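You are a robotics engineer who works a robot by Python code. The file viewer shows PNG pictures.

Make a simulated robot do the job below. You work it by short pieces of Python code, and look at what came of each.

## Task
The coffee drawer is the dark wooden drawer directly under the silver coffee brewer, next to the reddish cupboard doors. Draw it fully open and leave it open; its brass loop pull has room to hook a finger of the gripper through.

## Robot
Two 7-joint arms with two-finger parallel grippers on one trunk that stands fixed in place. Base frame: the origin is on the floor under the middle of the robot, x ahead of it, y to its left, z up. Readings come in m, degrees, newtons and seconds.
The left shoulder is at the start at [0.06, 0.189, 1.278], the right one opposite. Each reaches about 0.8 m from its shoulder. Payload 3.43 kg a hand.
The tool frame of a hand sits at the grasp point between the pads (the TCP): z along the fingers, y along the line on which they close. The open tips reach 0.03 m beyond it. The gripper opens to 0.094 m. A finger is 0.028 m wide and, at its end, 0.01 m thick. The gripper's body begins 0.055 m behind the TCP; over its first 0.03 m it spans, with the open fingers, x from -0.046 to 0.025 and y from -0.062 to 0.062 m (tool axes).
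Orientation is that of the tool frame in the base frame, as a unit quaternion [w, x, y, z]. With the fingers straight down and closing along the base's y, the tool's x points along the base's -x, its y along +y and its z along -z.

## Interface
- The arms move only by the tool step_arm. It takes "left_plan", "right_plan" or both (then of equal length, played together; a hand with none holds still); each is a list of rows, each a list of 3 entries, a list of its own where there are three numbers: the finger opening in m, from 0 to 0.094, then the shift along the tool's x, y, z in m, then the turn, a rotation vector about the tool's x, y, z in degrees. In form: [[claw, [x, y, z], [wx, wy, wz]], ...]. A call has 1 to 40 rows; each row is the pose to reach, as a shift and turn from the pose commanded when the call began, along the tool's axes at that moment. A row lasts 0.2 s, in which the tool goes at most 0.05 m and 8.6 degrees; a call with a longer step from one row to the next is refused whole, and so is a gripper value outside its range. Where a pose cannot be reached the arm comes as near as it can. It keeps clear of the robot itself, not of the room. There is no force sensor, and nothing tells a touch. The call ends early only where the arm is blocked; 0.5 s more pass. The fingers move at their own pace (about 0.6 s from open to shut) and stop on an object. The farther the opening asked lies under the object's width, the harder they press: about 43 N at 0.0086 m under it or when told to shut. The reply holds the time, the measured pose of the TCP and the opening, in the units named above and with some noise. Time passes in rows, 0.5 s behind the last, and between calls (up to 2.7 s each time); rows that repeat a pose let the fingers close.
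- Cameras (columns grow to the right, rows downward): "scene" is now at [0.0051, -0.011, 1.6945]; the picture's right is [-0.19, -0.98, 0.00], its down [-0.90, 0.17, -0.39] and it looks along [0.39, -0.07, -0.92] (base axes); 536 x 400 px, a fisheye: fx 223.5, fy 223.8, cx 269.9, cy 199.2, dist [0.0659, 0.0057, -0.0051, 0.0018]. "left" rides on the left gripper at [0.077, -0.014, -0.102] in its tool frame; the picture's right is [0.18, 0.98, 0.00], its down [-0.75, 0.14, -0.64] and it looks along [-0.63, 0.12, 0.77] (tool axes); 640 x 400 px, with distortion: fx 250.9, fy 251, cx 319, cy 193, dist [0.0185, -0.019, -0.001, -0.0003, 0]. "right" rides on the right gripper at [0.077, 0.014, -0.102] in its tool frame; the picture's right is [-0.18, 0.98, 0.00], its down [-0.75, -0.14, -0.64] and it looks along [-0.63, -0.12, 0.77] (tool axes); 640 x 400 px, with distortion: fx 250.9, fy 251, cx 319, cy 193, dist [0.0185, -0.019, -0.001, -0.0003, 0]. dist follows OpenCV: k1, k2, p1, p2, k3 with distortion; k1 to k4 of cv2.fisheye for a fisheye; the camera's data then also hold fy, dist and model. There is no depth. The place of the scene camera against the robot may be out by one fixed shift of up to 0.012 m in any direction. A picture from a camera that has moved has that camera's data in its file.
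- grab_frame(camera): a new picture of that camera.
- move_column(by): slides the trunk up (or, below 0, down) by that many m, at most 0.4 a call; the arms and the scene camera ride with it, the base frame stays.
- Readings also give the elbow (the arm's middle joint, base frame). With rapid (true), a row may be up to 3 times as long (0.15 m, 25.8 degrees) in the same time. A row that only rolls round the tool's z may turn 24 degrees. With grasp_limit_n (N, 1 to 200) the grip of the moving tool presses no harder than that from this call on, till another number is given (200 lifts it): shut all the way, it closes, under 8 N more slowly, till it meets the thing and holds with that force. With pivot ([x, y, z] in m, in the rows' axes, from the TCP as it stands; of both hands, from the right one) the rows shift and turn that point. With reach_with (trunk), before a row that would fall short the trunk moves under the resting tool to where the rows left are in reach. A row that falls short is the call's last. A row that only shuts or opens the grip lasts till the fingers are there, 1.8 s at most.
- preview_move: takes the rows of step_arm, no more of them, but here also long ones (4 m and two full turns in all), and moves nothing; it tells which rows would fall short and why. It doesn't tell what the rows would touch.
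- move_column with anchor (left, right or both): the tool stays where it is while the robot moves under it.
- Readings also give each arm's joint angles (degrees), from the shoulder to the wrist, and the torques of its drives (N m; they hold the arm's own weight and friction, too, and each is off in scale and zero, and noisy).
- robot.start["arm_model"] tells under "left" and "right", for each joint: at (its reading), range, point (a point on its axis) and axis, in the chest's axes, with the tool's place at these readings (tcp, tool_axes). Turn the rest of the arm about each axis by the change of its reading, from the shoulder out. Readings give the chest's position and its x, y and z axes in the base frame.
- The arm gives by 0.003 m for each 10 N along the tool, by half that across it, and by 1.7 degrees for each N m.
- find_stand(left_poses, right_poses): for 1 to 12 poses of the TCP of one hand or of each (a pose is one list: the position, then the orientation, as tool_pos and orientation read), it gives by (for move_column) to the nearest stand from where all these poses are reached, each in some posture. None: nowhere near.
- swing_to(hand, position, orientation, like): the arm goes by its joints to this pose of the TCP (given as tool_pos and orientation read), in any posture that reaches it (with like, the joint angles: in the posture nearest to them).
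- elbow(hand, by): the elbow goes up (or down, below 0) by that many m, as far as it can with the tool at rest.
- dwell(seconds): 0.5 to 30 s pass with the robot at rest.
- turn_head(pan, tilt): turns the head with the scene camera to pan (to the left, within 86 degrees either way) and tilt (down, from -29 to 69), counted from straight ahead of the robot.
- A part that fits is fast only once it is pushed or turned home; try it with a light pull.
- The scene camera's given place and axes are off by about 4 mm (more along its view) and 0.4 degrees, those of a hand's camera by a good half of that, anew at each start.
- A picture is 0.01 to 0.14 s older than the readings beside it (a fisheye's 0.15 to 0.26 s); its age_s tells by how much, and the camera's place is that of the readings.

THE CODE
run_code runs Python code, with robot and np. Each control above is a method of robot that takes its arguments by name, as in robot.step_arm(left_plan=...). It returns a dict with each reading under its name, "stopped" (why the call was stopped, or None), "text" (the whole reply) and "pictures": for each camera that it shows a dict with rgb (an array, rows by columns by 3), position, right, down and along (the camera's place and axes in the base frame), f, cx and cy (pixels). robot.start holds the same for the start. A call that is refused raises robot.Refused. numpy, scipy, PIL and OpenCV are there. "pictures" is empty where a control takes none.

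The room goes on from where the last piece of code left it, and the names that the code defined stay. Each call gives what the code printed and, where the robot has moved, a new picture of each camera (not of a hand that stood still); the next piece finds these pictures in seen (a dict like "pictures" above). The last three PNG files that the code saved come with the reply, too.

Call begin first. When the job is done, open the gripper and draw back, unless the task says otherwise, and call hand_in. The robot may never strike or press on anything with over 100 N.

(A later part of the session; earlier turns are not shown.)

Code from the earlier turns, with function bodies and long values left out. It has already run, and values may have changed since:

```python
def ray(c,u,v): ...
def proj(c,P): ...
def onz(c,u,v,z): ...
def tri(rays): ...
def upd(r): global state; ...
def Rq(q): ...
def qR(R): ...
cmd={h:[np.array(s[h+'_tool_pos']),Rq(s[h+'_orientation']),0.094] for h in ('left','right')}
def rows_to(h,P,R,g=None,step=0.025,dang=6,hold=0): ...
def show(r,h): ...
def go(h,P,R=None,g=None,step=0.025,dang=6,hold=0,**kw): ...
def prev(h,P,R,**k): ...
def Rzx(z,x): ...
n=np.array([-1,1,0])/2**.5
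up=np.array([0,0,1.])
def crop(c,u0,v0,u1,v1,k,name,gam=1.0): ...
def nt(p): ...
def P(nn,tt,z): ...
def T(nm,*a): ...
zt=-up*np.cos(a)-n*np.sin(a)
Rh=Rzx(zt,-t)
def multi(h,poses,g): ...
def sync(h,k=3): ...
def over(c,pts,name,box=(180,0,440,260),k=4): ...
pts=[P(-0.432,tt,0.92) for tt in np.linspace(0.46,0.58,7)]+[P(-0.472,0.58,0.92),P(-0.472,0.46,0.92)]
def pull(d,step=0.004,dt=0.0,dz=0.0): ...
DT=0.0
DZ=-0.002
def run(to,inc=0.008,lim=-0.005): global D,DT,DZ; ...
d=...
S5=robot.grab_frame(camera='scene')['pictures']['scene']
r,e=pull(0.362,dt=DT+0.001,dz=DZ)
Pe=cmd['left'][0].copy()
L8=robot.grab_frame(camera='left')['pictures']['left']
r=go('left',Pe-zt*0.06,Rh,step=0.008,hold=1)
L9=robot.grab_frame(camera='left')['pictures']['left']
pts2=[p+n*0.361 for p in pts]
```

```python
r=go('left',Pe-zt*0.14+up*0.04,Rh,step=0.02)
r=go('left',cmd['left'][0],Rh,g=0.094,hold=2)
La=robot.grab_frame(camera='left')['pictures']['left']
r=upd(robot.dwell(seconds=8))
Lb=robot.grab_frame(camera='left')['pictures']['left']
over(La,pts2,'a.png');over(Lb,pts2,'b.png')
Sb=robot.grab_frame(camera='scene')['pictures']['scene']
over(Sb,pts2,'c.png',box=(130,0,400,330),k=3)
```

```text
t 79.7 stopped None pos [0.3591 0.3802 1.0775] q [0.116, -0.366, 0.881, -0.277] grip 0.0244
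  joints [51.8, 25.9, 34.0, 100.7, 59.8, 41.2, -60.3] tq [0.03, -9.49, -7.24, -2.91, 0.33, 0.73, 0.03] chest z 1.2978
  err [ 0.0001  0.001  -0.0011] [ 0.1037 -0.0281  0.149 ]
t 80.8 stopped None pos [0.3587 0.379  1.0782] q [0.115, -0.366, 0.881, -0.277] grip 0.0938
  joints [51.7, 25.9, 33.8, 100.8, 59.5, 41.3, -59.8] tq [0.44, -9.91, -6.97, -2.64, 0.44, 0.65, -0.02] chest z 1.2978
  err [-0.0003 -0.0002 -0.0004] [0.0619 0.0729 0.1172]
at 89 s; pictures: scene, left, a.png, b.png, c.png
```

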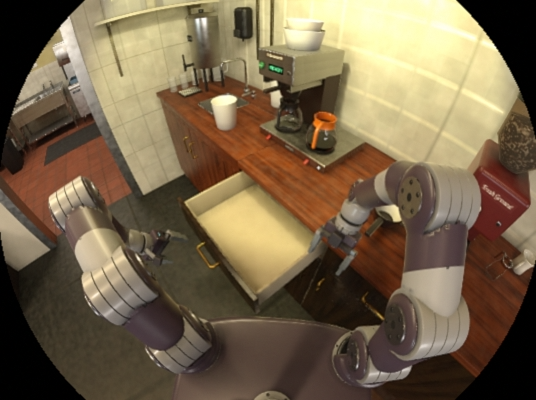

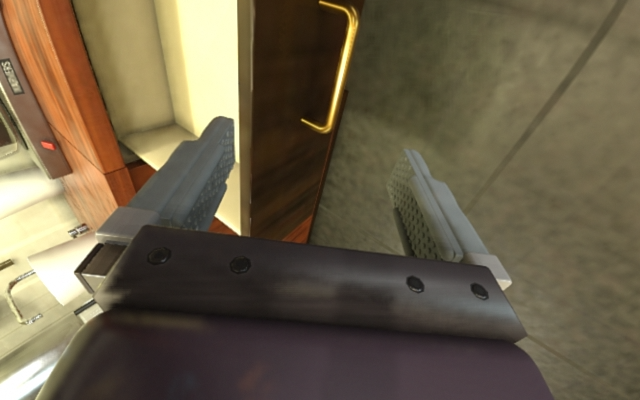

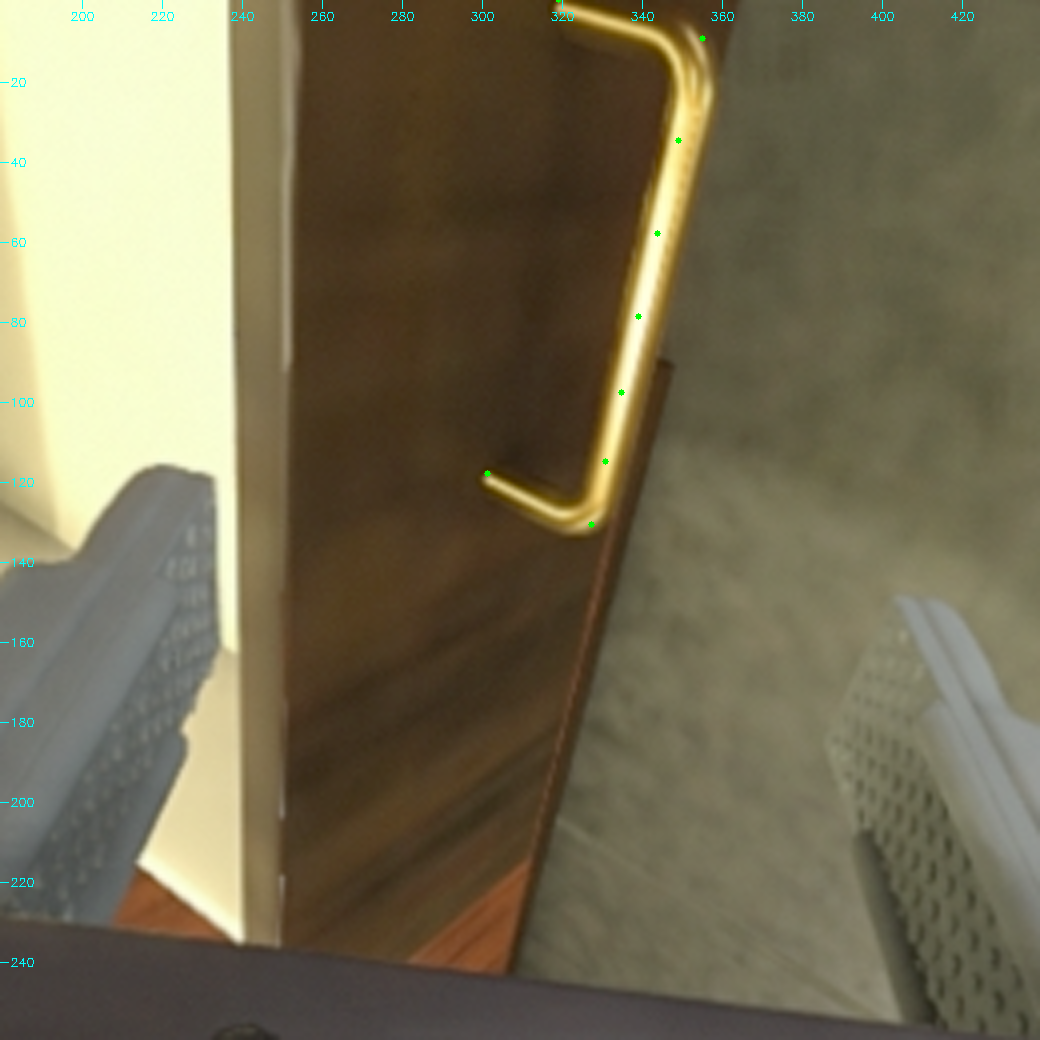

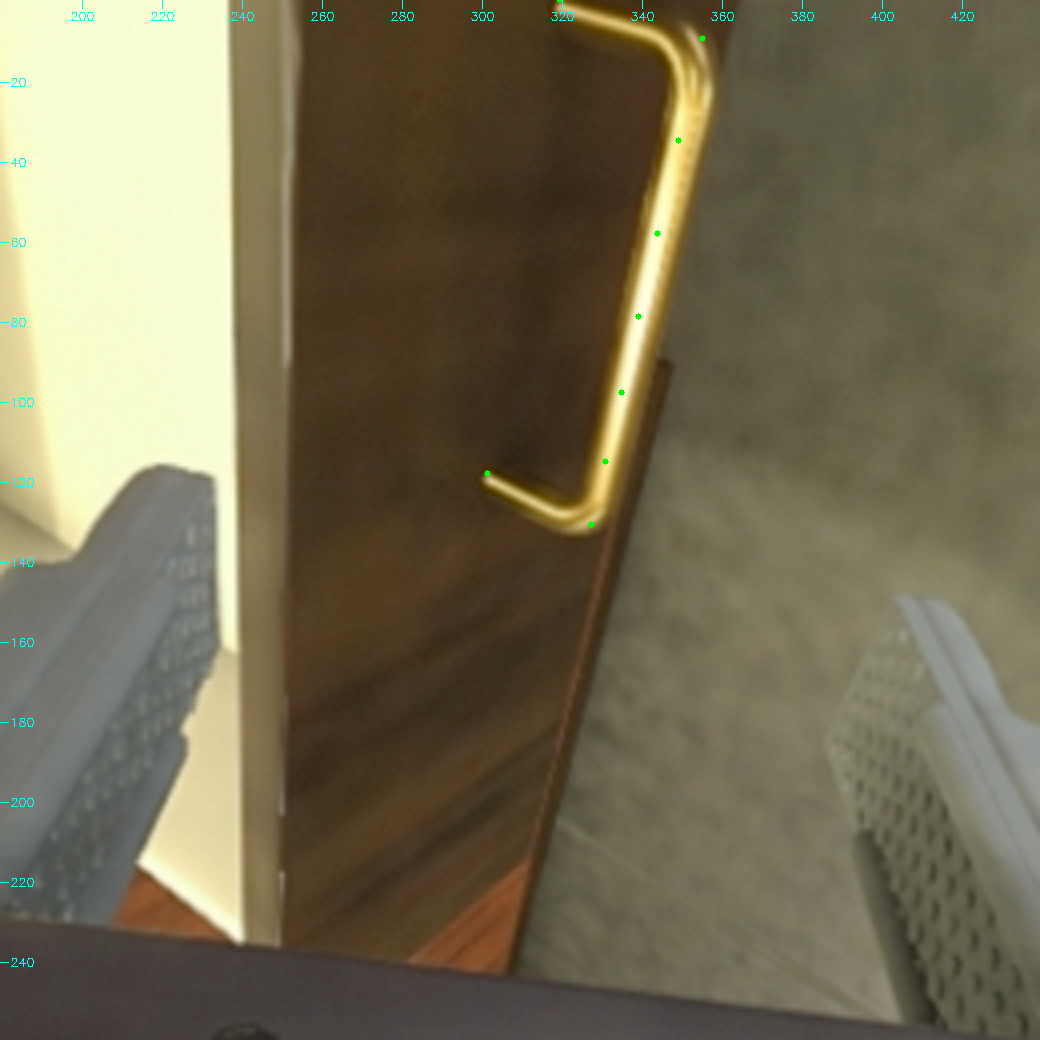

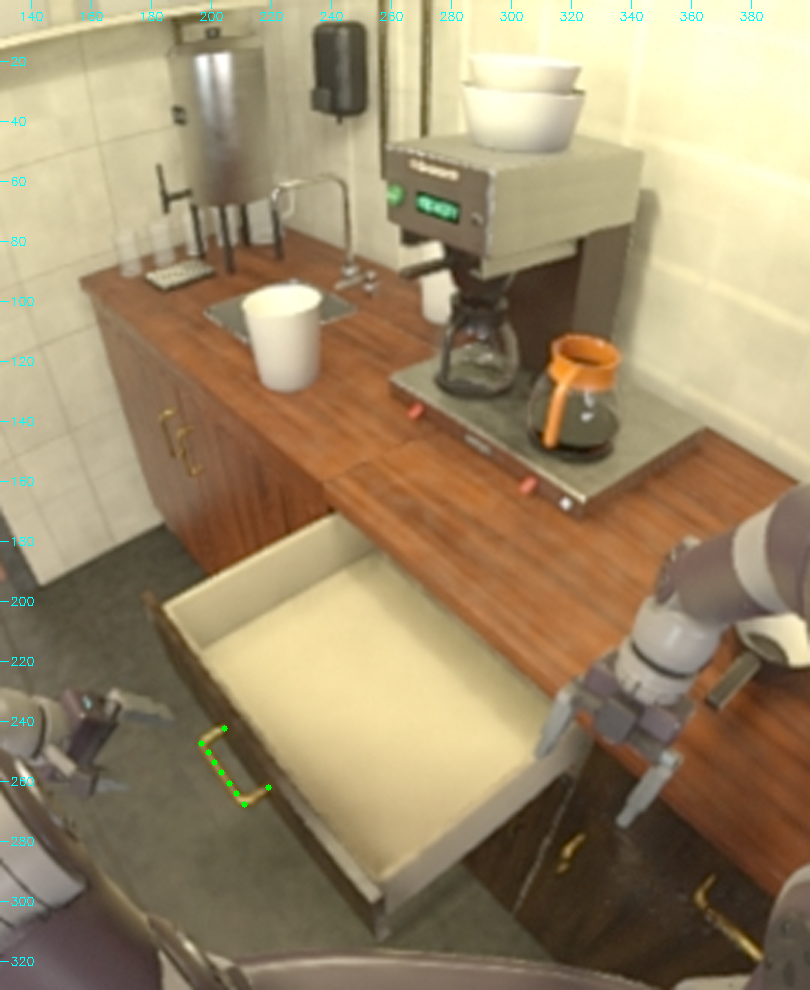

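Request:
hand_in()

```text
Handed in.
```

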